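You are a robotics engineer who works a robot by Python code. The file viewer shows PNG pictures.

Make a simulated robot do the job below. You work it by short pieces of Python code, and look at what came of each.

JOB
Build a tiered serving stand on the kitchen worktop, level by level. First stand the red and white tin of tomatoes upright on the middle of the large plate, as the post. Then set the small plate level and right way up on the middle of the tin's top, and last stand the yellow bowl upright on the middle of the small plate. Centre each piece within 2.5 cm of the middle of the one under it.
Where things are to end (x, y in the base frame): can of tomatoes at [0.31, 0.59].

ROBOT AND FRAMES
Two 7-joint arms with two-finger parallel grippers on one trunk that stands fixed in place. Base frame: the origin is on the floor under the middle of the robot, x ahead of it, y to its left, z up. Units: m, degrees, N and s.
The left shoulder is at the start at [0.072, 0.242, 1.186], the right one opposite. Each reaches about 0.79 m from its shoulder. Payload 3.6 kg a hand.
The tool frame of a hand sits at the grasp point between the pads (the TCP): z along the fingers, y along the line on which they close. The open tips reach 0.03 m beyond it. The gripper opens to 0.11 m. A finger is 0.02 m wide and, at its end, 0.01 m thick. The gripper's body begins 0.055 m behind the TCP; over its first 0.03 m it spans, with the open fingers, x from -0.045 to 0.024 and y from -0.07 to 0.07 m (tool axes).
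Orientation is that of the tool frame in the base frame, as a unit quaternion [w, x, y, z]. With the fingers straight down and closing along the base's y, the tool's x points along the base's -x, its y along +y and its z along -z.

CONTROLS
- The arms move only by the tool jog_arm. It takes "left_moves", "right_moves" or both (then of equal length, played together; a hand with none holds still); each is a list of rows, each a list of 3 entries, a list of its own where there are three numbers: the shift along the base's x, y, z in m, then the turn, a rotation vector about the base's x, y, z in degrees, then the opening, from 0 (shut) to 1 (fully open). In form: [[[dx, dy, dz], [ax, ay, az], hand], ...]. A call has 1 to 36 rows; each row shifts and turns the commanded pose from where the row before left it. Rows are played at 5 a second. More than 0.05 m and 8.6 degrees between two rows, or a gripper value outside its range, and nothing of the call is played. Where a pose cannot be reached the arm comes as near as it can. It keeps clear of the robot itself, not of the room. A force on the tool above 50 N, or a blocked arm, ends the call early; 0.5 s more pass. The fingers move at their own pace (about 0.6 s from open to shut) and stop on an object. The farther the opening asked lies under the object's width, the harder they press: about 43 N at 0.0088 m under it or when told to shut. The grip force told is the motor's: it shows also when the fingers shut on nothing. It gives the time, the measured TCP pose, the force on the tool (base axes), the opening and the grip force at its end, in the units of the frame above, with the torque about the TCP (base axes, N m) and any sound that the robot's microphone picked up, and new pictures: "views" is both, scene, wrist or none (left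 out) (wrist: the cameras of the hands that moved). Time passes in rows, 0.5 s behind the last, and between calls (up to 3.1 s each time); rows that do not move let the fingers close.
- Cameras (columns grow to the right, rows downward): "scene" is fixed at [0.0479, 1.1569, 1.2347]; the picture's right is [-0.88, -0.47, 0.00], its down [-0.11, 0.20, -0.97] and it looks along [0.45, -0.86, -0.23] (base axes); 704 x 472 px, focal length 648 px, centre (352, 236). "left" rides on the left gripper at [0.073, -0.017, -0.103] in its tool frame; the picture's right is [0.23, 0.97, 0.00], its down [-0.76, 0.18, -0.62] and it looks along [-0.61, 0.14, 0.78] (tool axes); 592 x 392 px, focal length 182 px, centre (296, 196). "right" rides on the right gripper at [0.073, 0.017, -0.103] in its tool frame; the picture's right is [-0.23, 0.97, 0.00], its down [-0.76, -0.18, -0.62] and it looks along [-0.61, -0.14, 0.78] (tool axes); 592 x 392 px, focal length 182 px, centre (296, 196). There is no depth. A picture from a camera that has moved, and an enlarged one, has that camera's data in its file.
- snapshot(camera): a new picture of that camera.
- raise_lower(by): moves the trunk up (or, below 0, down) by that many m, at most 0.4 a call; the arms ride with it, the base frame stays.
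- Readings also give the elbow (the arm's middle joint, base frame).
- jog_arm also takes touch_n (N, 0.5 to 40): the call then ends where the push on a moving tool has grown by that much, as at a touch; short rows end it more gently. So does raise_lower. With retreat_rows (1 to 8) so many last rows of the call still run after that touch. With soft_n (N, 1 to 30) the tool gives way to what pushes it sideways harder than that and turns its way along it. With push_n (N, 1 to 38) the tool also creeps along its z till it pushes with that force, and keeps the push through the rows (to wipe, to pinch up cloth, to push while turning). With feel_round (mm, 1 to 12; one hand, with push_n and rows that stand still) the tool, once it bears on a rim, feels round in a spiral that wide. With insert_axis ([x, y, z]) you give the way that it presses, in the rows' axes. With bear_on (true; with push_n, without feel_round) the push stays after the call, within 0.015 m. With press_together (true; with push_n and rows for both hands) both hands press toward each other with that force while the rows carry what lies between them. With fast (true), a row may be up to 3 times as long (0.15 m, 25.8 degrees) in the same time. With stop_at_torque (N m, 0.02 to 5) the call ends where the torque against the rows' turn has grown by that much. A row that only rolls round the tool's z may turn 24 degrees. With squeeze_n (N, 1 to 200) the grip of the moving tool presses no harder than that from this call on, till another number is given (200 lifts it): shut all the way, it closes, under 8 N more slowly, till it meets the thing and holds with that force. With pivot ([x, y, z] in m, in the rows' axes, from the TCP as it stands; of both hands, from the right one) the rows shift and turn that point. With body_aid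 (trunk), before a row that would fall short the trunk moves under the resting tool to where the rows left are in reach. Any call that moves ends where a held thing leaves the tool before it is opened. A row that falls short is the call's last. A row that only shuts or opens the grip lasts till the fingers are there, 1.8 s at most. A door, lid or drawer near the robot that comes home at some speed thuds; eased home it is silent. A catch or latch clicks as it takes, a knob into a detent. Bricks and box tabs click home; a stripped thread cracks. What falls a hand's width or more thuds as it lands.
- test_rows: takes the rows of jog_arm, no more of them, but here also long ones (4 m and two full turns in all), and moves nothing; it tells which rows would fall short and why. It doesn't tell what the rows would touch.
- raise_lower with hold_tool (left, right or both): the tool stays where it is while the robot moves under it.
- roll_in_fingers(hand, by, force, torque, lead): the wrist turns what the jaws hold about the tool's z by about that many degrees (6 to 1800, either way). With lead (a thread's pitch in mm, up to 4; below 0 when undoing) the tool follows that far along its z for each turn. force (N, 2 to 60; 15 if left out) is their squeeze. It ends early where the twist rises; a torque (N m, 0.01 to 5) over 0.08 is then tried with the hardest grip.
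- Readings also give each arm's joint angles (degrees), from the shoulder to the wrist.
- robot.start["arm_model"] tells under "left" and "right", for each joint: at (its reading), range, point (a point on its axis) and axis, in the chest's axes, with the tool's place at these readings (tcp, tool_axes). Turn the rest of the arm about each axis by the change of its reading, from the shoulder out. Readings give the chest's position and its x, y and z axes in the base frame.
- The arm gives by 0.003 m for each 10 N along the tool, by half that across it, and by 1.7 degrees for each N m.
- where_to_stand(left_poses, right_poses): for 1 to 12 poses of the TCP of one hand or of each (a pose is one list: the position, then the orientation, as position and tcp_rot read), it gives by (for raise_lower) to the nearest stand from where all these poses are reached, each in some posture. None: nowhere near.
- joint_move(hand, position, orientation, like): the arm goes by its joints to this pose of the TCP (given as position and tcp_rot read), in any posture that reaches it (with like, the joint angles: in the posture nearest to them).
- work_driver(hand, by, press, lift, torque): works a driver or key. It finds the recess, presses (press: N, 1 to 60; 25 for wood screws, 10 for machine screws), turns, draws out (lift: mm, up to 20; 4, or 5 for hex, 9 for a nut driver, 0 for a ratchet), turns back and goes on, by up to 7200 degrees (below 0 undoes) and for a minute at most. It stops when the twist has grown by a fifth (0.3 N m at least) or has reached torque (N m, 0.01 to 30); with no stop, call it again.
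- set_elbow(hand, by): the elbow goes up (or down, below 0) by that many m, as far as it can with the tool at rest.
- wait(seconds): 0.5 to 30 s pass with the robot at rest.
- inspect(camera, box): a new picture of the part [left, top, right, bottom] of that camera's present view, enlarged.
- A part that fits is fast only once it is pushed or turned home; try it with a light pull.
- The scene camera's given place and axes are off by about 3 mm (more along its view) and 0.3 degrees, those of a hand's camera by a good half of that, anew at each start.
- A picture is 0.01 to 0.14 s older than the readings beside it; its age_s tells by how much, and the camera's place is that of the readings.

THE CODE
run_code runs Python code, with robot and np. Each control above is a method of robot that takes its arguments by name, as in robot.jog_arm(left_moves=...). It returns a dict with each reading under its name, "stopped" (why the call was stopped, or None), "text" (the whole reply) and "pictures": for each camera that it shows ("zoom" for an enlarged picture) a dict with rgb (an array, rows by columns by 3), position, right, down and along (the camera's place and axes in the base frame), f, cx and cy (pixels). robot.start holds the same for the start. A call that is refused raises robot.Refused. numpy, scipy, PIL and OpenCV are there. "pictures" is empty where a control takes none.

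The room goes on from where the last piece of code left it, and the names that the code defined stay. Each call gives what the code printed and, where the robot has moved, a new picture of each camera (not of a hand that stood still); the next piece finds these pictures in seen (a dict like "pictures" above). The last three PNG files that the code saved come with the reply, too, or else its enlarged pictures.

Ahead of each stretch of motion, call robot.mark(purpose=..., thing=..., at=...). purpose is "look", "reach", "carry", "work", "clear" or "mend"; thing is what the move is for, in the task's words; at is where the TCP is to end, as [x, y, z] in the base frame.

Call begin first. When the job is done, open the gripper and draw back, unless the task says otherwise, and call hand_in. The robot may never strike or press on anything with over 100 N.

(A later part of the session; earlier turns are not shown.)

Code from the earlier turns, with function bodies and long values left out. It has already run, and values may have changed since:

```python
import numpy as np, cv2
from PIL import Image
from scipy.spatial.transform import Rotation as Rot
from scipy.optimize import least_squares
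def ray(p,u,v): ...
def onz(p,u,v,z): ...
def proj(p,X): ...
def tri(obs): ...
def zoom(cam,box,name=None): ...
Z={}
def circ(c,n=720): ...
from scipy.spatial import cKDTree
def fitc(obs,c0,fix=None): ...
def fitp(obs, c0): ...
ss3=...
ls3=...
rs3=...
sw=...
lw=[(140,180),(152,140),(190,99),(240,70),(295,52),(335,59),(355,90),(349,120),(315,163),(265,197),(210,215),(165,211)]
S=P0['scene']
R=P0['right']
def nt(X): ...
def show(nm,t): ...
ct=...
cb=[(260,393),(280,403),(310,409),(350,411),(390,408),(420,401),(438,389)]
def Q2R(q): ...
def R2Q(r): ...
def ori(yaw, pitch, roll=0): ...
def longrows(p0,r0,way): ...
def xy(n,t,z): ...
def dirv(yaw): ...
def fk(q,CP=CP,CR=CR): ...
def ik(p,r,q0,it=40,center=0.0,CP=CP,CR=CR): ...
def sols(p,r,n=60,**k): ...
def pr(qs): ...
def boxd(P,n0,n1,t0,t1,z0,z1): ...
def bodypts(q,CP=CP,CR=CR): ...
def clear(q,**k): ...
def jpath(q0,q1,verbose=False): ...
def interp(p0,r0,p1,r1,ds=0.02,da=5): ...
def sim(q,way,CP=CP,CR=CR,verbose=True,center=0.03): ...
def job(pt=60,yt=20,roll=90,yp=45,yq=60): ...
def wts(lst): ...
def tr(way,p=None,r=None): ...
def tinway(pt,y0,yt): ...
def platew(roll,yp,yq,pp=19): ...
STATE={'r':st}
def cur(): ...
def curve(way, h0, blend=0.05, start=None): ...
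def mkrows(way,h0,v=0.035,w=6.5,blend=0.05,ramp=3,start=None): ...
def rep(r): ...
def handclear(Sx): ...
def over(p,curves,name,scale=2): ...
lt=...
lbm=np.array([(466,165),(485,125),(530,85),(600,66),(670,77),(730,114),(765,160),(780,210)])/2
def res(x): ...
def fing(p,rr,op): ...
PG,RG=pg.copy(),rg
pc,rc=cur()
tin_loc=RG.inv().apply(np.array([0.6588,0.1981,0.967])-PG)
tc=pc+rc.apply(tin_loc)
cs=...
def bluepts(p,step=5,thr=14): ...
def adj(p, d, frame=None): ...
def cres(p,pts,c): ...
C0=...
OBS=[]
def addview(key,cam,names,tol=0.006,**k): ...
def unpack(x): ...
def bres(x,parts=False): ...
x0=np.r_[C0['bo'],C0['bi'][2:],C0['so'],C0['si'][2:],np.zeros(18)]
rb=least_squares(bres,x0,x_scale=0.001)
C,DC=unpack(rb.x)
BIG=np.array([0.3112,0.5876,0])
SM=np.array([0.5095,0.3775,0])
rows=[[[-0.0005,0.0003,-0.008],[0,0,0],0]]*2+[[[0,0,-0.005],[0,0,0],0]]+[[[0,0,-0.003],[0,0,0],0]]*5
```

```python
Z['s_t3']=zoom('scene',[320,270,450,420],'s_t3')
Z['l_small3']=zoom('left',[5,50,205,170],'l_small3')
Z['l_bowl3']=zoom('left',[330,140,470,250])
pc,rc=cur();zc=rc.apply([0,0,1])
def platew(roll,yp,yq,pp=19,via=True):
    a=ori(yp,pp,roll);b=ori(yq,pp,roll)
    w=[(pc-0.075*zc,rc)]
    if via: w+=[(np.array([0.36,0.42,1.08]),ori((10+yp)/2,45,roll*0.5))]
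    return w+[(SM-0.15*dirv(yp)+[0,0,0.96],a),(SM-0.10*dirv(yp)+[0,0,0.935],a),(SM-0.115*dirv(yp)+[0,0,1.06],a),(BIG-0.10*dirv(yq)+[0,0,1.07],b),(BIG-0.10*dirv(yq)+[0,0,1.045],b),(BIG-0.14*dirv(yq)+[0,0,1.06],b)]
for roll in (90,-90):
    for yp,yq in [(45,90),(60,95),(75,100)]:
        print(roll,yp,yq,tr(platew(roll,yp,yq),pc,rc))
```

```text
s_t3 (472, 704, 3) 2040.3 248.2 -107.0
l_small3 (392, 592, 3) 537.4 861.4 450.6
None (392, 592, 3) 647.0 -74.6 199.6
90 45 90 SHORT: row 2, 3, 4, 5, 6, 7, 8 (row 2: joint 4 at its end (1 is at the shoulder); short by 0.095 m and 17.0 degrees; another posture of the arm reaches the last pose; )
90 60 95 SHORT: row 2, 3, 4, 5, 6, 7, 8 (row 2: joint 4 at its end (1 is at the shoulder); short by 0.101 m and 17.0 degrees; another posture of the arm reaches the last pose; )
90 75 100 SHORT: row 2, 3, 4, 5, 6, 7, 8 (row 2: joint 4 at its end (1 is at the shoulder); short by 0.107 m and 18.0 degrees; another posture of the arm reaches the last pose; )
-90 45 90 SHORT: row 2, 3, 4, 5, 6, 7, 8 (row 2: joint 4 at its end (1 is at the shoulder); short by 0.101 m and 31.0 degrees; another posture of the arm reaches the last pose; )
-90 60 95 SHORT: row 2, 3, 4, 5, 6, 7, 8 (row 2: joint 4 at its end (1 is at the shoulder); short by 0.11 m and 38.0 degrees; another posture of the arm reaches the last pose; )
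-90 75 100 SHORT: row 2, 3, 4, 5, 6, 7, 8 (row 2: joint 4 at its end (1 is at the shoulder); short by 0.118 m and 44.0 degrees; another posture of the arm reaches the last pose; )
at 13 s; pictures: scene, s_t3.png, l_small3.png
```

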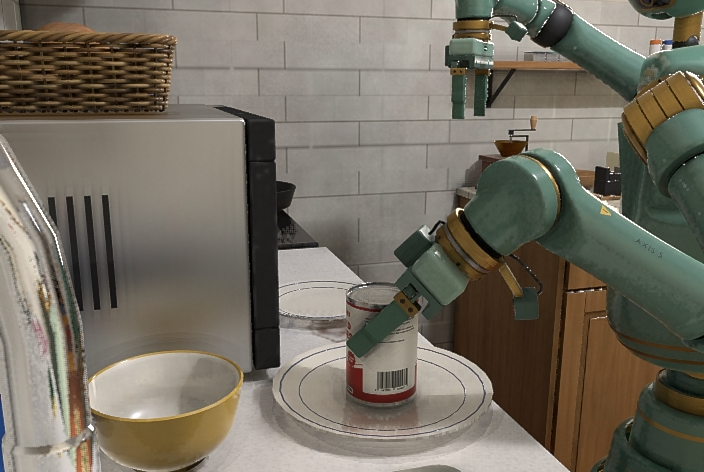

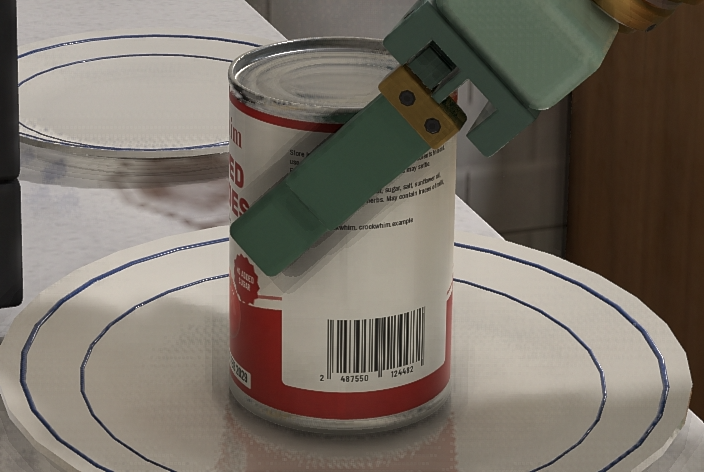

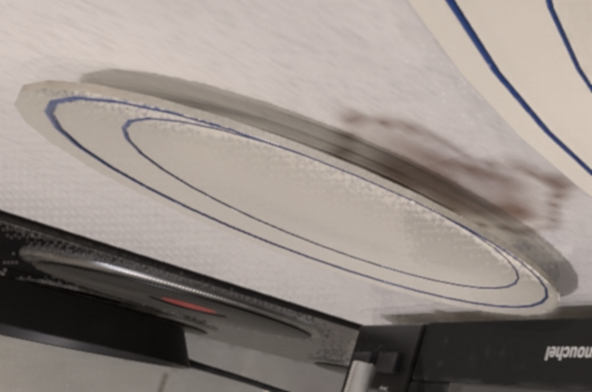

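```python
def chest(dz):
    b=0.146-0.32*dz;return np.array([0.0531-0.065*dz,0,1.189+dz]),Rot.from_euler('y',b).as_matrix()
qn=np.array(STATE['r']['left_joint angles'])
for dz in (0.16,0.22,0.28):
  cp,cr=chest(dz)
  q1,e=ik(pc+[0,0,dz],rc,qn,60,CP=cp,CR=cr)
  for roll in (90,-90):
    yp,yq=45,75
    a=ori(yp,19,roll);b=ori(yq,19,roll)
    print('dz',dz,'roll',roll)
    sim(q1,[('via',np.array([0.40,0.42,1.10]),ori(20,40,roll*0.4)),('prepl',SM-0.15*dirv(yp)+[0,0,0.96],a),('plate',SM-0.10*dirv(yp)+[0,0,0.935],a),('lift',SM-0.115*dirv(yp)+[0,0,1.06],a),('over',BIG-0.10*dirv(yq)+[0,0,1.07],b),('place',BIG-0.10*dirv(yq)+[0,0,1.045],b),('back',BIG-0.14*dirv(yq)+[0,0,1.06],b)],CP=cp,CR=cr)
```

```text
dz 0.16 roll 90
  via       [-13  32  19 138  44 -93  22] m 6 e 0.0 elb [0.01 0.42 1.09] {'mw': 0.058, 'top': 0.136}
  prepl     [ -3  16 -33 108 -33 -98  25] m 6 e 0.0 elb [0.04 0.31 1.04] {'mw': 0.09, 'top': 0.023}
  plate     [  2  18 -31  99 -31 -91  27] m 39 e 0.0 elb [0.07 0.33 1.05] {'mw': 0.148, 'top': -0.01}
  lift      [   0   15  -26  123  -23 -103    8] m 21 e 0.0 elb [0.06 0.31 1.04] {'mw': 0.15, 'top': -0.01}
  over      [ -20   14   10  134  -18 -103   10] m 10 e 0.0 elb [-0.04  0.32  1.06] {'mw': 0.136, 'top': 0.075}
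  place     [ -21   14    9  130  -21 -100   13] m 12 e 0.0 elb [-0.05  0.32  1.06] {'mw': 0.139, 'top': 0.059}
  back      [ -22    9    4  135  -26 -104   12] m 9 e 0.0 elb [-0.05  0.29  1.06] {'mw': 0.148, 'top': 0.064}
dz 0.16 roll -90
  via       [ -7  20  23 138  44 -98  82] m 6 e 0.0 elb [0.02 0.36 1.06] {'mw': 0.082, 'top': 0.136}
  prepl     [-14 -23   1 108 -75 -45 172] m 0 e 0.015 elb [-0.01  0.12  1.07] {'mw': 0.124, 'top': 0.018}
  plate     [ -6 -23  11  99 -76 -38 172] m 0 e 0.01 elb [0.03 0.12 1.06] {'mw': 0.147, 'top': -0.01}
  lift      [ -8 -18  -4 123 -49 -62 153] m 1 e 0.0 elb [0.02 0.14 1.05] {'mw': 0.15, 'top': -0.01}
  over      [-10 -16  27 134 -36 -69 155] m 6 e 0.0 elb [0.   0.17 1.05] {'mw': 0.136, 'top': 0.075}
  place     [-11 -17  28 130 -40 -64 158] m 6 e 0.0 elb [0.   0.16 1.05] {'mw': 0.139, 'top': 0.059}
  back      [-15 -22  21 135 -45 -66 160] m 1 e 0.0 elb [-0.02  0.14  1.06] {'mw': 0.148, 'top': 0.064}
dz 0.22 roll 90
  via       [-15  20  18 130  33 -80   7] m 12 e 0.0 elb [-0.01  0.36  1.12] {'mw': 0.058, 'top': 0.136}
  prepl     [ -8   5 -23  94 -51 -79  24] m 14 e 0.0 elb [0.02 0.26 1.1 ] {'mw': 0.09, 'top': 0.023}
  plate     [ -1   8 -22  83 -49 -75  28] m 29 e 0.0 elb [0.06 0.28 1.1 ] {'mw': 0.148, 'top': -0.01}
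  lift      [ -5   9 -21 113 -36 -87   7] m 31 e 0.0 elb [0.03 0.28 1.1 ] {'mw': 0.15, 'top': -0.01}
  over      [-22  12   8 123 -27 -94  16] m 21 e 0.0 elb [-0.05  0.31  1.12] {'mw': 0.136, 'top': 0.075}
  place     [-22  12   7 118 -29 -91  19] m 23 e 0.0 elb [-0.05  0.31  1.12] {'mw': 0.139, 'top': 0.059}
  back      [-24   8   3 124 -32 -95  19] m 20 e 0.0 elb [-0.06  0.28  1.12] {'mw': 0.148, 'top': 0.064}
dz 0.22 roll -90
  via       [ -9   7  24 130  34 -83  64] m 12 e 0.0 elb [0.01 0.29 1.1 ] {'mw': 0.081, 'top': 0.136}
  prepl     [-12 -23   6  94 -89 -42 172] m 0 e 0.1 elb [0.01 0.12 1.12] {'mw': 0.124, 'top': 0.018}
  plate     [ -3 -20  12  84 -90 -39 172] m 0 e 0.11 elb [0.05 0.14 1.11] {'mw': 0.149, 'top': -0.01}
  lift      [-10 -20   1 113 -60 -51 161] m 0 e 0.078 elb [0.01 0.13 1.12] {'mw': 0.146, 'top': -0.01}
  over      [-12 -18  29 123 -46 -57 163] m 4 e 0.0 elb [-0.    0.16  1.11] {'mw': 0.136, 'top': 0.075}
  place     [-11 -20  31 118 -52 -53 166] m 3 e 0.0 elb [0.   0.15 1.11] {'mw': 0.139, 'top': 0.059}
  back      [-16 -23  24 124 -55 -57 170] m 0 e 0.0 elb [-0.02  0.13  1.13] {'mw': 0.148, 'top': 0.064}
dz 0.28 roll 90
  via       [-16  13  18 121  25 -66  -5] m 16 e 0.0 elb [-0.02  0.32  1.17] {'mw': 0.058, 'top': 0.136}
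  prepl     [ -6  -4 -14  76 -70 -66  32] m 19 e 0.0 elb [0.03 0.21 1.16] {'mw': 0.09, 'top': 0.023}
  plate     [  2   1 -15  64 -67 -64  38] m 21 e 0.0 elb [0.08 0.24 1.16] {'mw': 0.148, 'top': -0.01}
  lift      [ -7   3 -16 100 -48 -74  12] m 24 e 0.0 elb [0.03 0.25 1.16] {'mw': 0.15, 'top': -0.01}
  over      [-21  10   7 110 -35 -85  22] m 27 e 0.0 elb [-0.05  0.3   1.18] {'mw': 0.136, 'top': 0.075}
  place     [-20  10   5 105 -37 -84  26] m 33 e 0.0 elb [-0.04  0.3   1.18] {'mw': 0.139, 'top': 0.059}
  back      [-23   6   2 111 -39 -89  26] m 29 e 0.0 elb [-0.06  0.28  1.18] {'mw': 0.148, 'top': 0.064}
dz 0.28 roll -90
  via       [-11   1  26 121  28 -69  52] m 16 e 0.0 elb [0.   0.26 1.16] {'mw': 0.081, 'top': 0.136}
  prepl     [ -8 -15   2  77 -90 -51 172] m 0 e 0.194 elb [0.03 0.16 1.17] {'mw': 0.124, 'top': 0.017}
  plate     [  1 -10   4  64 -90 -50 172] m 0 e 0.223 elb [0.07 0.19 1.16] {'mw': 0.153, 'top': -0.01}
  lift      [ -9 -23   9 100 -76 -40 172] m 0 e 0.19 elb [0.02 0.12 1.18] {'mw': 0.153, 'top': -0.01}
  over      [ -9 -22  35 110 -61 -45 171] m 0 e 0.014 elb [0.01 0.14 1.17] {'mw': 0.136, 'top': 0.076}
  place     [ -5 -23  41 105 -70 -37 172] m 0 e 0.025 elb [0.03 0.14 1.17] {'mw': 0.13, 'top': 0.069}
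  back      [-12 -23  32 111 -71 -44 172] m 0 e 0.06 elb [0.   0.13 1.18] {'mw': 0.135, 'top': 0.078}
at 13 s; pictures: none, as the robot has not moved
```

```python
robot.mark(purpose='clear',thing='tin of tomatoes',at=[float(pc[0]),float(pc[1]),float(pc[2]+0.2)])
r=rep(robot.jog_arm(left_moves=[[[0,0,-0.0008],[0,0,0],0.0],[[0,0,0],[0,0,0],1.0]]))
if r['left_opening']>0.105:
    r=rep(robot.raise_lower(by=0.2))
```

```text
stopped: None | t 13.2
time_s: 13.2
left_position: [0.3097, 0.587, 0.9977]
left_tcp_rot: [0.38, -0.079, 0.921, 0.029]
left_ft_force: [-0.6, -0.3, 1.0]
left_torque: [0.02, 0.01, 0.0]
left_opening: 0.1101
left_gripper_force: 0.0
left_joint angles: [-28.3, 38.6, 66.3, 121.8, 95.0, -91.7, 19.3]
left_elbow: [-0.0544, 0.4583, 0.9998]
left joints allow a turn about the tool's z of: [190.0, -150.0]
trunk travel left (down, up): [-0.303, 0.46]
chest position: [0.0531, -0.0004, 1.189]
chest axes: [[0.9894, -0.0001, -0.1454], [0.0, 1.0, -0.0003], [0.1454, 0.0003, 0.9894]]
stopped: None | t 16.2
time_s: 16.2
left_position: [0.3091, 0.5871, 1.1969]
left_tcp_rot: [0.382, -0.079, 0.92, 0.031]
left_ft_force: [-0.4, 0.1, 0.5]
left_torque: [0.01, 0.0, 0.0]
left_opening: 0.1101
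left_gripper_force: 0.1
left_joint angles: [-43.8, 49.0, 61.3, 118.4, 89.2, -75.6, 22.1]
left_elbow: [-0.0921, 0.493, 1.2448]
trunk travel left (down, up): [-0.503, 0.26]
chest position: [0.0098, 0.0009, 1.3882]
chest axes: [[0.9996, 0.0, -0.0278], [0.0, 1.0, -0.0003], [0.0278, 0.0003, 0.9996]]
at 16 s; pictures: scene, right, left
```

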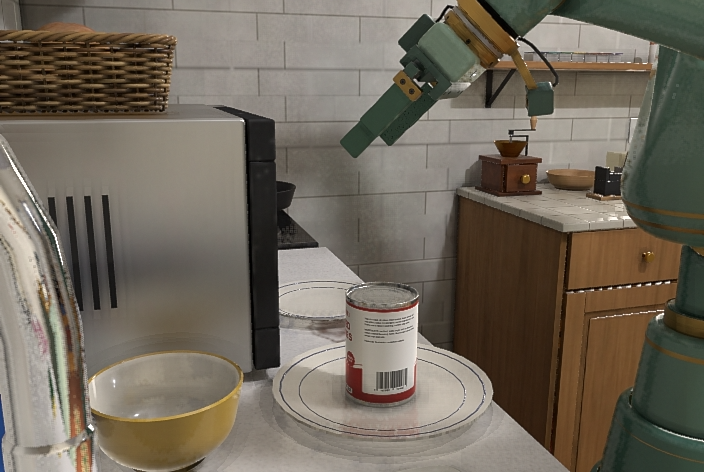

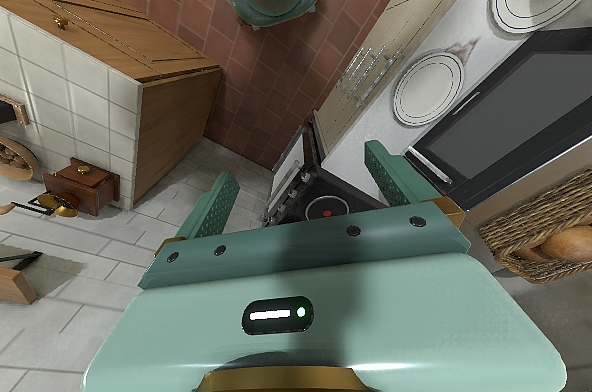

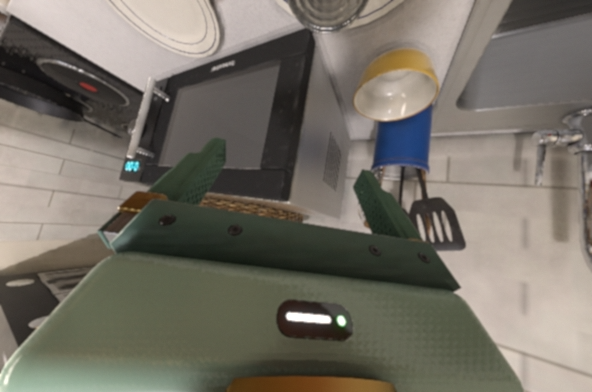

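```python
L4=seen['left'];R4=seen['right']
Z['s_t4']=zoom('scene',[320,270,450,420],'s_t4')
Z['l_bowl4']=zoom('left',[325,35,505,180],'l_bowl4')
Z['r_h4']=zoom('right',[295,0,480,175],'r_h4')
Z['l_t4']=zoom('left',[260,0,400,60])
Z['l_s4']=zoom('left',[100,0,240,70])
```

```text
s_t4 (472, 704, 3) 2040.3 248.2 -107.0
l_bowl4 (392, 592, 3) 490.8 -25.7 435.3
r_h4 (392, 592, 3) 406.7 91.0 439.0
None (392, 592, 3) 767.7 152.2 828.8
None (392, 592, 3) 767.7 828.8 828.8
at 16 s; pictures: s_t4.png, l_bowl4.png, r_h4.png
```

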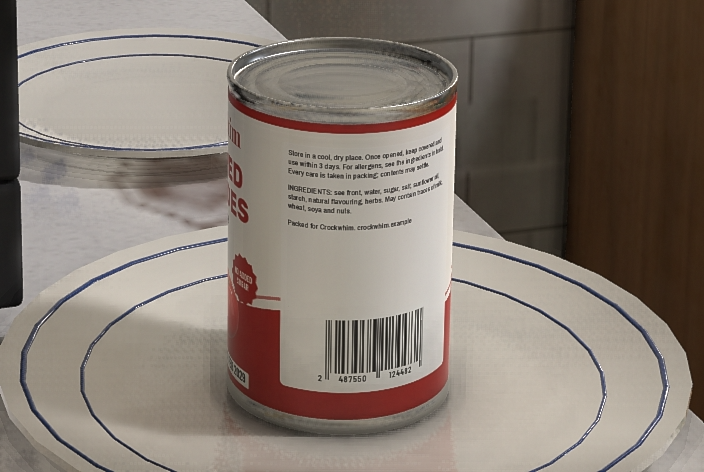

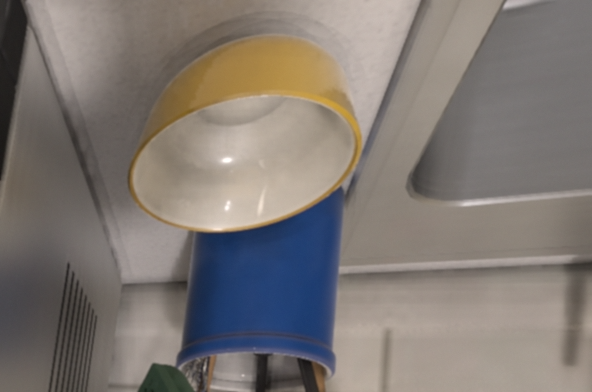

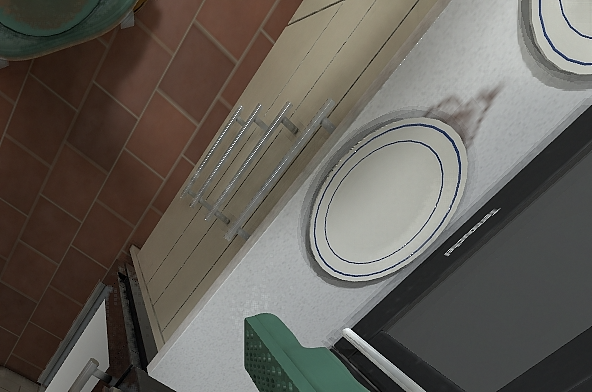

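```python
def A(key): return adj(Z[key],DC[key[0]])
def fitcs(obs,x0,mk):
    def res(x): return np.concatenate([cres(p,np.array(pts,float),np.array(mk(x)[i]))*w for p,pts,i,w in obs])
    r=least_squares(res,x0,x_scale=0.001,loss='soft_l1');return r.x.round(4),round(float(np.sqrt(np.mean(r.fun**2))),2)
# tin at its first place: gives worktop height and the tin's size
print('tin0 x,y,r,top,bottom',fitcs([(A('s_can'),ct,0,2),(A('s_can'),cb,1,2),(A('l_can1'),lt,0,0.7),(A('l_can1'),lbm,1,0.7)],[0.66,0.198,0.037,1.02,0.912],lambda x:[[x[0],x[1],x[3],x[2]],[x[0],x[1],x[4],x[2]]]))
t4=[(228,74),(240,57),(280,43),(340,37),(400,43),(445,59),(459,77),(445,93),(400,105),(345,108),(290,103),(245,90)]
b4=[(231,400),(250,418),(290,431),(340,436),(390,431),(430,418),(448,401)]
print('tin now',fitcs([(A('s_t4'),t4,0,2),(A('s_t4'),b4,1,2)],[0.311,0.587,1.025,0.916],lambda x:[[x[0],x[1],x[2],0.0375],[x[0],x[1],x[3],0.0375]]))
w4=[(128,185),(138,151),(170,121),(220,99),(270,91),(320,97),(352,117),(362,145),(347,180),(305,212),(260,228),(210,233),(165,225),(138,207)]
w2=np.array([(345,353),(450,351),(560,358),(660,374),(750,398),(805,432),(770,459),(690,472),(600,475),(500,471),(440,466)])/2
print('bowl rim',fitcs([(A('s_bowl'),sw,0,2),(A('l_bowl'),lw,0,0.7),(A('l_bowl4'),w4,0,0.7),(A('l_bowl2'),w2,0,0.7)],[0.431,0.774,0.98,0.067],lambda x:[x]))
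print('small rim',fitcs([(A('s_small'),ss3,0,2),(A('l_small'),ls3,0,0.7),(A('r_small'),rs3,0,0.7)],[0.509,0.377,0.928,0.09],lambda x:[x]))
show('handle end A',tri([(A('r_small'),168,20),(A('r_h4'),331,102)]))
show('handle end B',tri([(adj(R,DC['r']),751/2,247/2),(A('r_h4'),228,238)]))
show('corner',tri([(A('s_can'),464,309),(A('r_can'),38,283)]))
for z in (0.908,0.910,0.912):
    print(z,'edge s',nt(onz(A('s_small'),430,0,z))[0],nt(onz(A('s_small'),700,250,z))[0],nt(onz(adj(S,DC['s']),570,472,z))[0],'l',nt(onz(A('l_big'),0,148,z))[0],nt(onz(A('l_big'),150,32,z))[0],'r',nt(onz(A('r_small'),0,308,z))[0],nt(onz(A('r_small'),300,0,z))[0])
```

```text
tin0 x,y,r,top,bottom (array([0.6636, 0.1978, 0.0376, 1.0195, 0.9108]), 0.94)
tin now (array([0.3129, 0.5866, 1.025 , 0.9144]), 1.13)
bowl rim (array([0.4311, 0.7781, 0.9799, 0.0678]), 1.99)
small rim (array([0.5099, 0.3774, 0.9275, 0.0902]), 2.3)
handle end A [0.3942 0.3499 0.8072] n,t,z [ 0.5262 -0.0313  0.8072] [array([-0.6,  1.5]), array([ 0.1, -0.8])]
handle end B [0.5348 0.2138 0.8016] n,t,z [ 0.5294 -0.227   0.8016] [array([ 0.1, -0.2]), array([-0.3,  0.3])]
corner [0.6914 0.054  0.9099] n,t,z [ 0.5271 -0.4507  0.9099] [array([-0.1, -0.2]), array([-0.1, -0.1])]
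0.908 edge s 0.5256 0.5258 0.525 l 0.5235 0.5227 r 0.528 0.5291
0.91 edge s 0.5276 0.5278 0.527 l 0.5234 0.5226 r 0.5267 0.5278
0.912 edge s 0.5296 0.5298 0.529 l 0.5234 0.5225 r 0.5253 0.5265
at 16 s; pictures: none, as the robot has not moved
```

```python
SM=np.array([0.5097,0.3775,0]);TINP=np.array([0.3125,0.587,1.025])
OP=0.012;YP=45;AP=ori(YP,19,90);az=AP.apply([0,0,1]);ay=AP.apply([0,1,0]);print(az,ay)
def tcp_for(rt,zt,op=OP): return SM-rt*dirv(YP)+[0,0,zt]-0.03*az+op/2*ay
def handpts(p,r,h):
    op=h*0.11;Ls=[[x,s*(op/2+0.01),0.03] for x in(-.01,.01) for s in(1,-1)]+[[x,s*(op/2+0.017),0.0] for x in(-.01,.01) for s in(1,-1)]
    Ls+=[[x,y,z] for x in(-0.045,0.024) for y in(-0.07,0,0.07) for z in(-0.055,-0.085,-0.115)]+[[0.073+a,-0.017+b,-0.103+c] for a in(-.022,.022) for b in(-.022,.022) for c in(-.03,.015)]
    Ls+=[[0.055*np.cos(a),0.055*np.sin(a),z] for a in np.arange(0,6.28,0.785) for z in(-0.15,-0.19,-0.23)]
    return p+r.apply(np.array(Ls))
def cyld(P,c,rad,z0,z1): return np.hypot(np.maximum(np.linalg.norm(P[:,:2]-np.array(c[:2]),axis=1)-rad,0),np.maximum(np.maximum(z0-P[:,2],P[:,2]-z1),0))
def hc(Sx,extra={}):
    P=np.vstack([handpts(*s) for s in Sx])
    d=dict(mw=boxd(P,0.728,1.1,-0.37,0.122,0.9,1.21).min(),handle=boxd(P,0.68,0.73,-0.235,-0.215,0.96,1.17).min(),top=boxd(P,0.524,1.2,-0.45,1.0,0,0.910).min(),tin=cyld(P,TINP,0.038,0.91,1.025).min(),big=cyld(P,BIG,0.116,0.91,0.929).min())
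    for k,v in extra.items(): d[k]=cyld(P,*v).min()
    return {k:round(float(v),3) for k,v in d.items()}
h=OP/0.11
prepl=tcp_for(0.106,0.924)
way=[(np.array([0.365,0.36,1.10]),ori(28,34,52),0.55),(tcp_for(0.155,0.952),ori(44,21,87),0.2),(prepl,AP,h)]
rows,Sx=mkrows(way,1,v=0.036,w=7.5,blend=[0.12,0.04])
print(len(rows),prepl,hc(Sx))
pc,rc=cur()
print(robot.test_rows(left_moves=rows)['text'])
for yq in (45,60,75,90):
    b=ori(yq,19,90)
    print(yq,tr([(w[0],w[1]) for w in way]+[(tcp_for(0.0775,0.92),AP),(tcp_for(0.10,1.05),AP),(BIG-0.104*dirv(yq)+[0,0,1.075],b),(BIG-0.104*dirv(yq)+[0,0,1.045],b),(BIG-0.15*dirv(yq)+[0,0,1.06],b)],pc,rc))
```

```text
[ 0.6685826   0.6685826  -0.32556815] [0.23021145 0.23021145 0.94551858]
16 [0.41607047 0.28387047 0.93944016] {'mw': 0.083, 'handle': 0.189, 'top': 0.007, 'tin': 0.119, 'big': 0.168}
every row is in reach
45 every row is in reach
60 every row is in reach
75 every row is in reach
90 every row is in reach
at 16 s; pictures: scene
```

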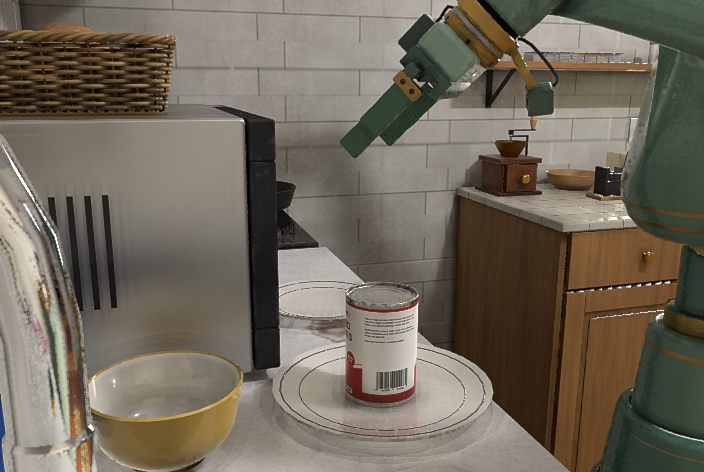

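```python
prepl=tcp_for(0.107,0.925)
way[-1]=(prepl,AP,h)
rows,Sx=mkrows(way,1,v=0.036,w=7.5,blend=[0.12,0.04],ramp=4)
print(len(rows),hc(Sx))
robot.mark(purpose='reach',thing='small plate',at=tcp_for(0.0775,0.92).tolist())
r=rep(robot.jog_arm(left_moves=rows))
print(prepl,np.degrees((cur()[1]*AP.inv()).as_rotvec()))
```

```text
17 {'mw': 0.082, 'handle': 0.189, 'top': 0.009, 'tin': 0.119, 'big': 0.167}
stopped: None | t 20.5
time_s: 20.5
left_position: [0.4152, 0.2843, 0.9407]
left_tcp_rot: [0.22, 0.308, 0.753, 0.538]
left_ft_force: [0.4, -1.0, 0.4]
left_torque: [0.0, -0.03, 0.01]
left_opening: 0.0117
left_gripper_force: 0.1
left_joint angles: [6.5, 20.3, -44.7, 87.7, -23.2, -99.9, 41.8]
left_elbow: [0.0757, 0.3323, 1.0918]
left joints allow a turn about the tool's z of: [290.0, -150.0]
trunk travel left (down, up): [-0.503, 0.26]
chest position: [0.0109, -0.0012, 1.3897]
chest axes: [[0.9996, 0.0, -0.0272], [0.0, 1.0, -0.0002], [0.0272, 0.0002, 0.9996]]
[0.41536337 0.28316337 0.94044016] [ 0.06583071 -0.05814472  0.51147773]
at 20 s; pictures: scene, left
```

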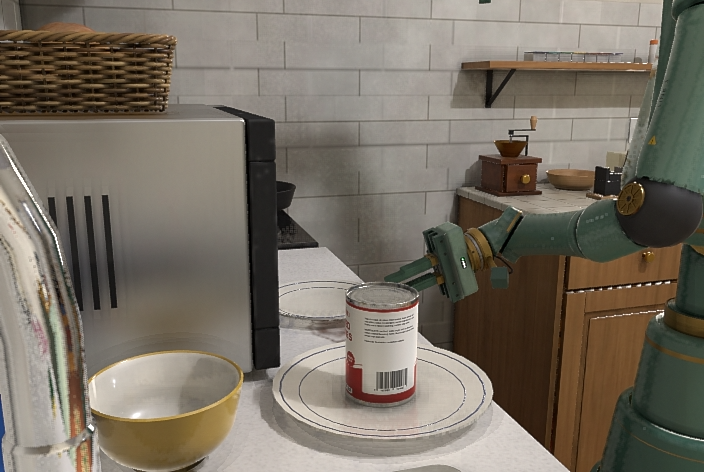

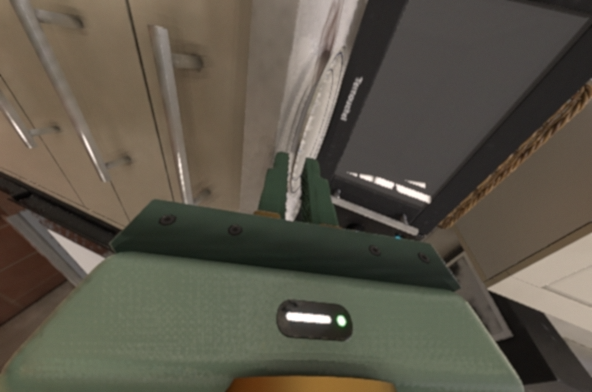

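```python
Z['l_p5']=zoom('left',[225,30,375,230])
Z['l_p5b']=zoom('left',[250,125,350,205])
def rot90(name):
    im=Image.open(name+'.png').rotate(90,expand=True);im.save(name+'.png')
pc,rc=cur()
cs=[circ([0.5097,0.3775,0.9275,0.0902],120),circ([0.5097,0.3775,0.9245,0.0902],120),circ([0.5095,0.3775,0.9257,0.0831],60),fing(pc,rc,0.0117),np.array([xy(0.526,t,0.910) for t in np.arange(-0.3,0.1,0.005)])]
over(A('l_p5'),[],'o1',3);over(A('l_p5b'),cs,'o2',2);over(A('l_p5b'),[],'o3',2)
for n_ in ('o1','o2','o3'): rot90(n_)
```

```text
None (392, 592, 3) 355.8 288.2 325.4
None (392, 592, 3) 889.6 276.4 347.9
at 20 s; pictures: o1.png, o2.png, o3.png
```

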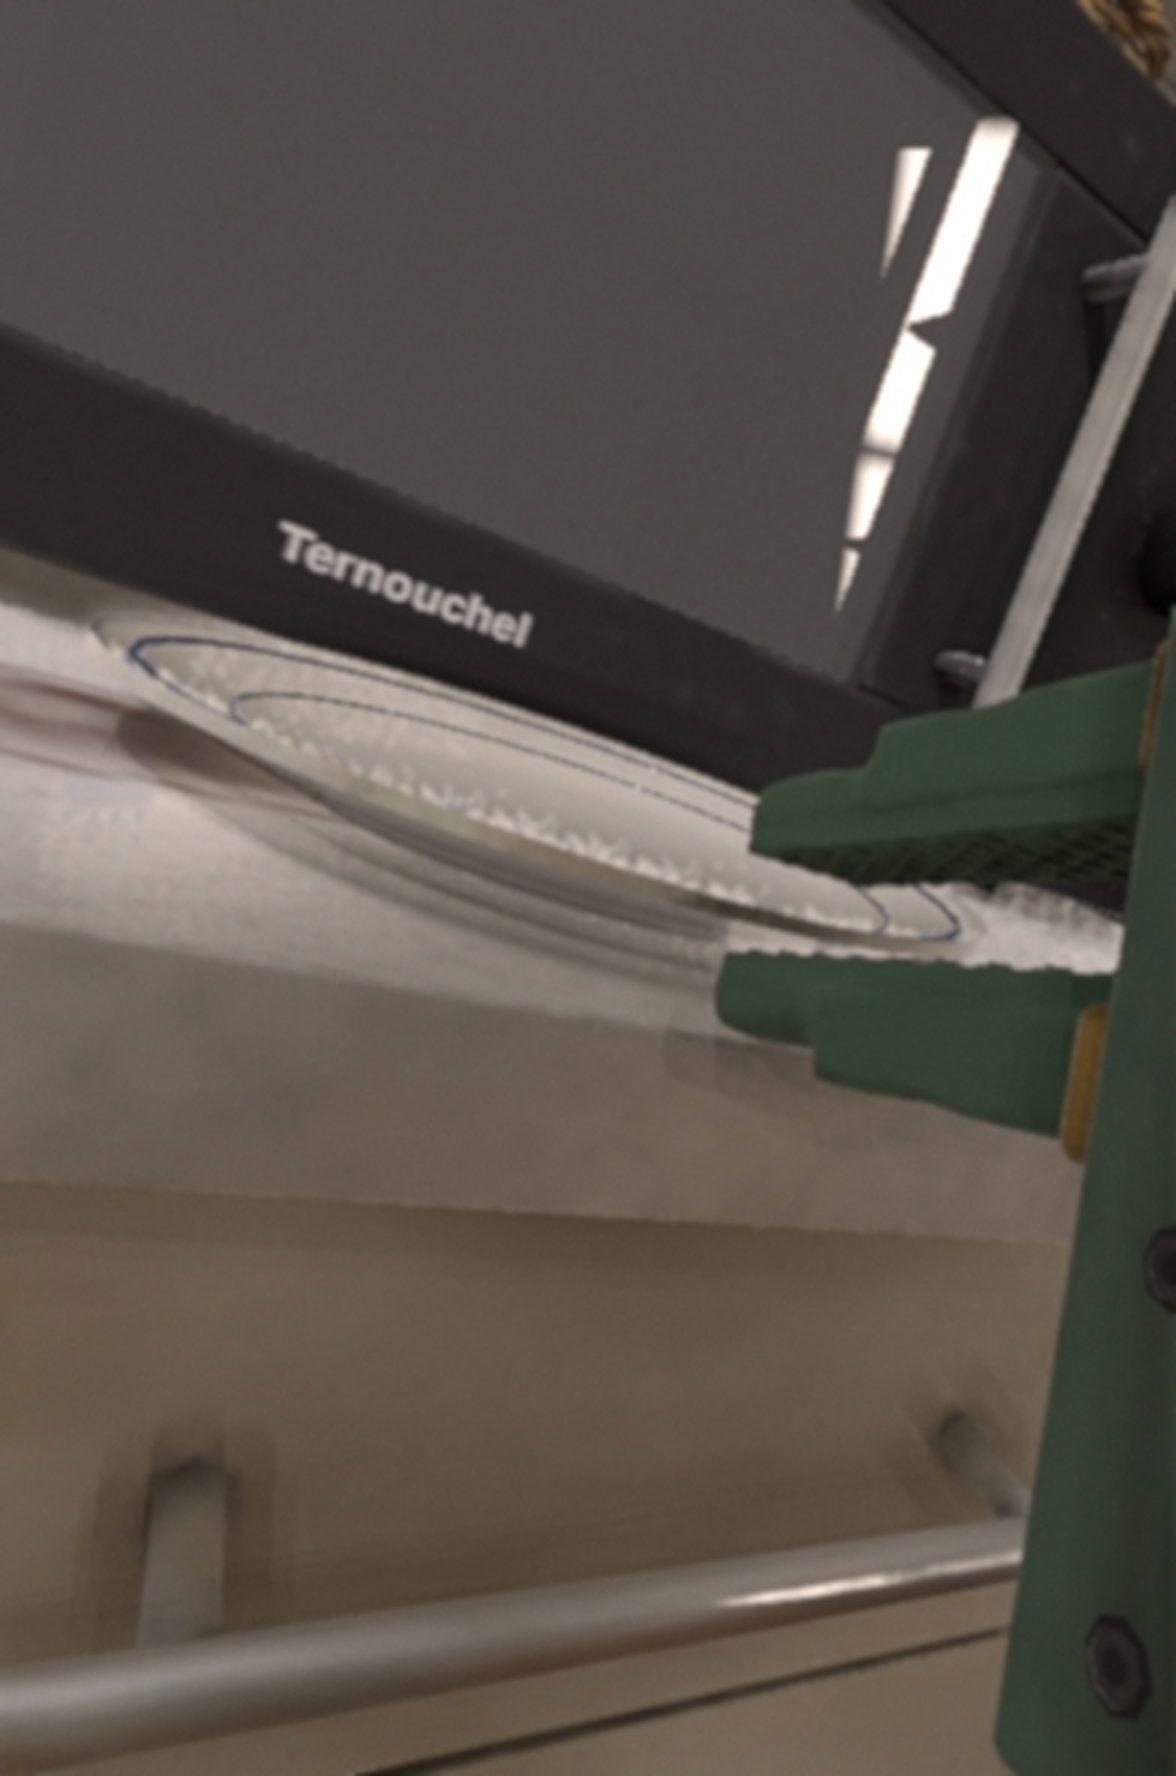

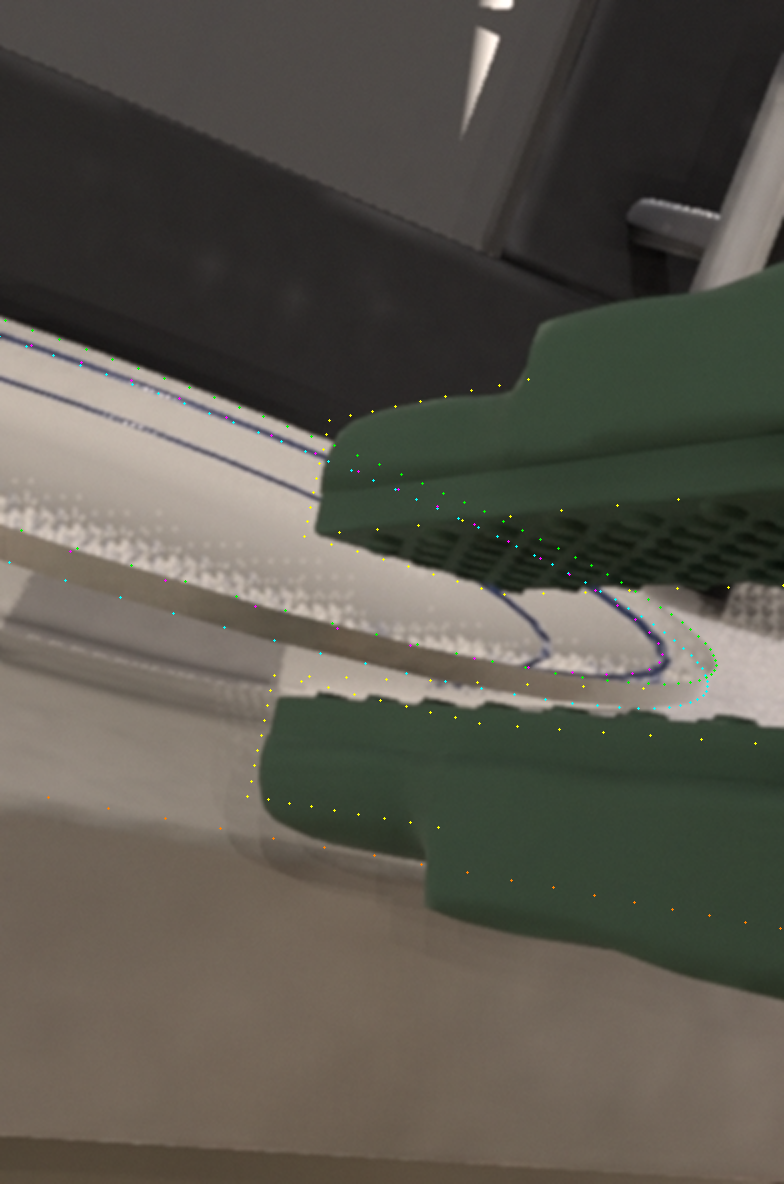

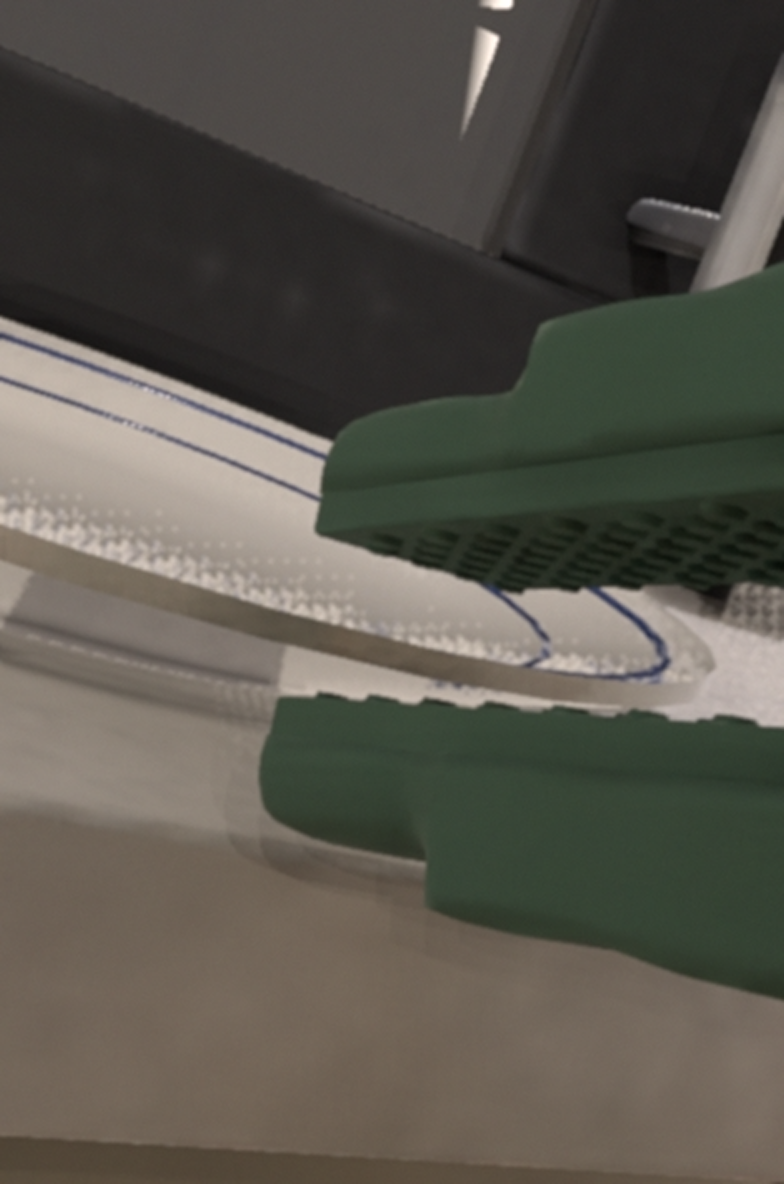

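```python
pc,rc=cur()
a1=tcp_for(0.094,0.9218);a2=tcp_for(0.076,0.9207)
cmd=prepl
pts=[cmd+(a1-cmd)*s for s in (0.33,0.67,1)]+[a1+(a2-a1)*s for s in (0.25,0.5,0.75,1)]
rows=[];q=cmd
for p_ in pts: rows.append([(p_-q).tolist(),[0,0,0],h]);q=p_
robot.mark(purpose='reach',thing='small plate',at=a2.tolist())
r=rep(robot.jog_arm(left_moves=rows,touch_n=3.0))
print(a2)
Z['l_p6']=zoom('left',[250,125,350,205])
pc,rc=cur()
cs=[circ([0.5097,0.3775,0.9275,0.0902],120),circ([0.5097,0.3775,0.9243,0.0902],120),circ([0.5095,0.3775,0.9257,0.0831],60),fing(pc,rc,0.0117),np.array([xy(0.526,t,0.910) for t in np.arange(-0.3,0.1,0.005)])]
over(A('l_p6'),cs,'o2',2);rot90('o2')
```

```text
stopped: None | t 23.0
time_s: 23.0
left_position: [0.4368, 0.3048, 0.9364]
left_tcp_rot: [0.22, 0.308, 0.753, 0.538]
left_ft_force: [-0.3, 0.0, 0.7]
left_torque: [0.01, -0.01, -0.02]
left_opening: 0.0117
left_gripper_force: 0.1
left_joint angles: [10.3, 22.3, -45.6, 83.7, -20.9, -96.7, 42.1]
left_elbow: [0.095, 0.3393, 1.099]
left joints allow a turn about the tool's z of: [280.0, -150.0]
trunk travel left (down, up): [-0.503, 0.26]
chest position: [0.0108, -0.0013, 1.3899]
chest axes: [[0.9996, 0.0, -0.0271], [0.0, 1.0, -0.0001], [0.0271, 0.0001, 0.9996]]
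[0.43728368 0.30508368 0.93614016]
None (392, 592, 3) 889.6 276.4 347.9
at 23 s; pictures: scene, left, o2.png
```

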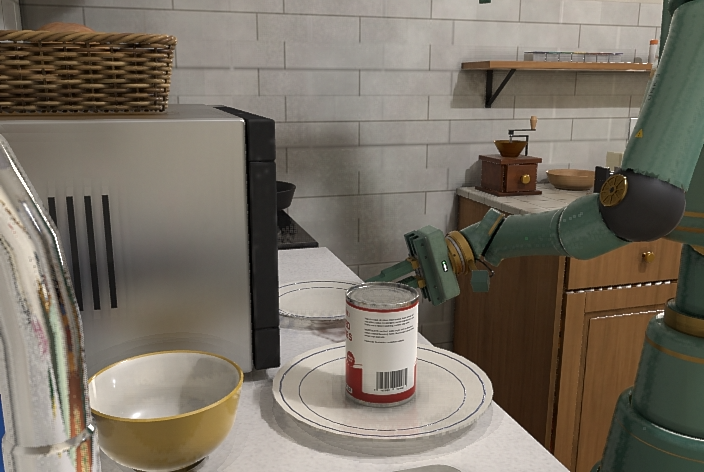

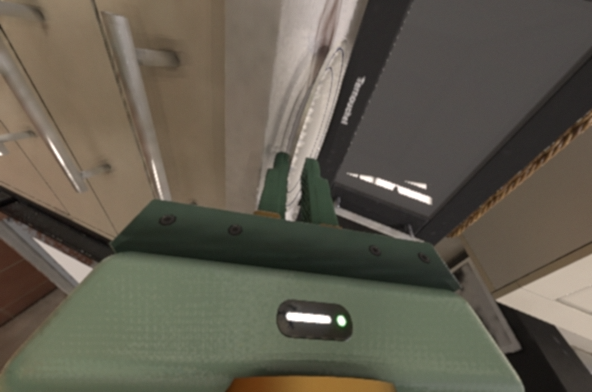

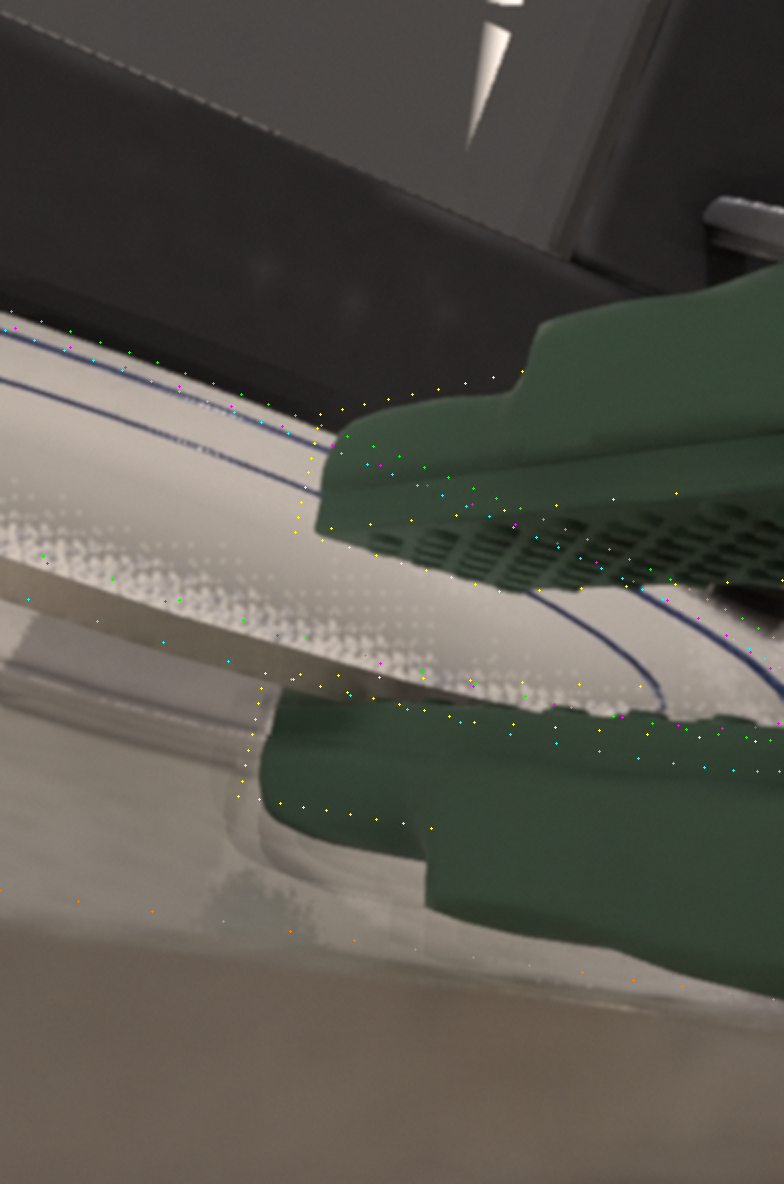

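```python
Z['s_p6']=zoom('scene',[255,265,395,350])
r=rep(robot.jog_arm(left_moves=[[(0.002*az).tolist(),[0,0,0],h]]*2+[[(0.001*az).tolist(),[0,0,0],h]],touch_n=2.5))
Z['l_p7']=zoom('left',[250,125,350,205])
Z['s_p7']=zoom('scene',[255,265,395,350])
over(A('l_p7'),[],'o2',2);rot90('o2')
over(A('s_p7'),[circ(C['so'],90),circ(C['si'],90)],'o1',2)
```

```text
None (472, 704, 3) 3260.5 487.8 -123.5
stopped: stopped in row 3 (left hand): the force on the tool changed by as much as was asked; the commanded pose now lies on the row's line, as far along as the tool got | t 24.3
time_s: 24.3
left_position: [0.4408, 0.309, 0.9356]
left_tcp_rot: [0.22, 0.308, 0.753, 0.538]
left_ft_force: [-1.7, -0.2, -0.7]
left_torque: [-0.04, 0.01, 0.02]
left_opening: 0.0117
left_gripper_force: 0.0
left_joint angles: [10.9, 22.4, -45.6, 82.6, -21.0, -95.8, 42.2]
left_elbow: [0.0964, 0.3419, 1.0985]
left joints allow a turn about the tool's z of: [280.0, -150.0]
trunk travel left (down, up): [-0.503, 0.26]
chest position: [0.0107, -0.0013, 1.3899]
chest axes: [[0.9996, 0.0, -0.027], [0.0, 1.0, -0.0001], [0.027, 0.0001, 0.9996]]
stopped in row 3 (left hand): the force on the tool changed by as much as was asked; the commanded pose now lies on the row's line, as far along as the tool got
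None (392, 592, 3) 889.6 276.4 347.9
None (472, 704, 3) 3260.5 487.8 -123.5
at 24 s; pictures: scene, left, o2.png, o1.png
```

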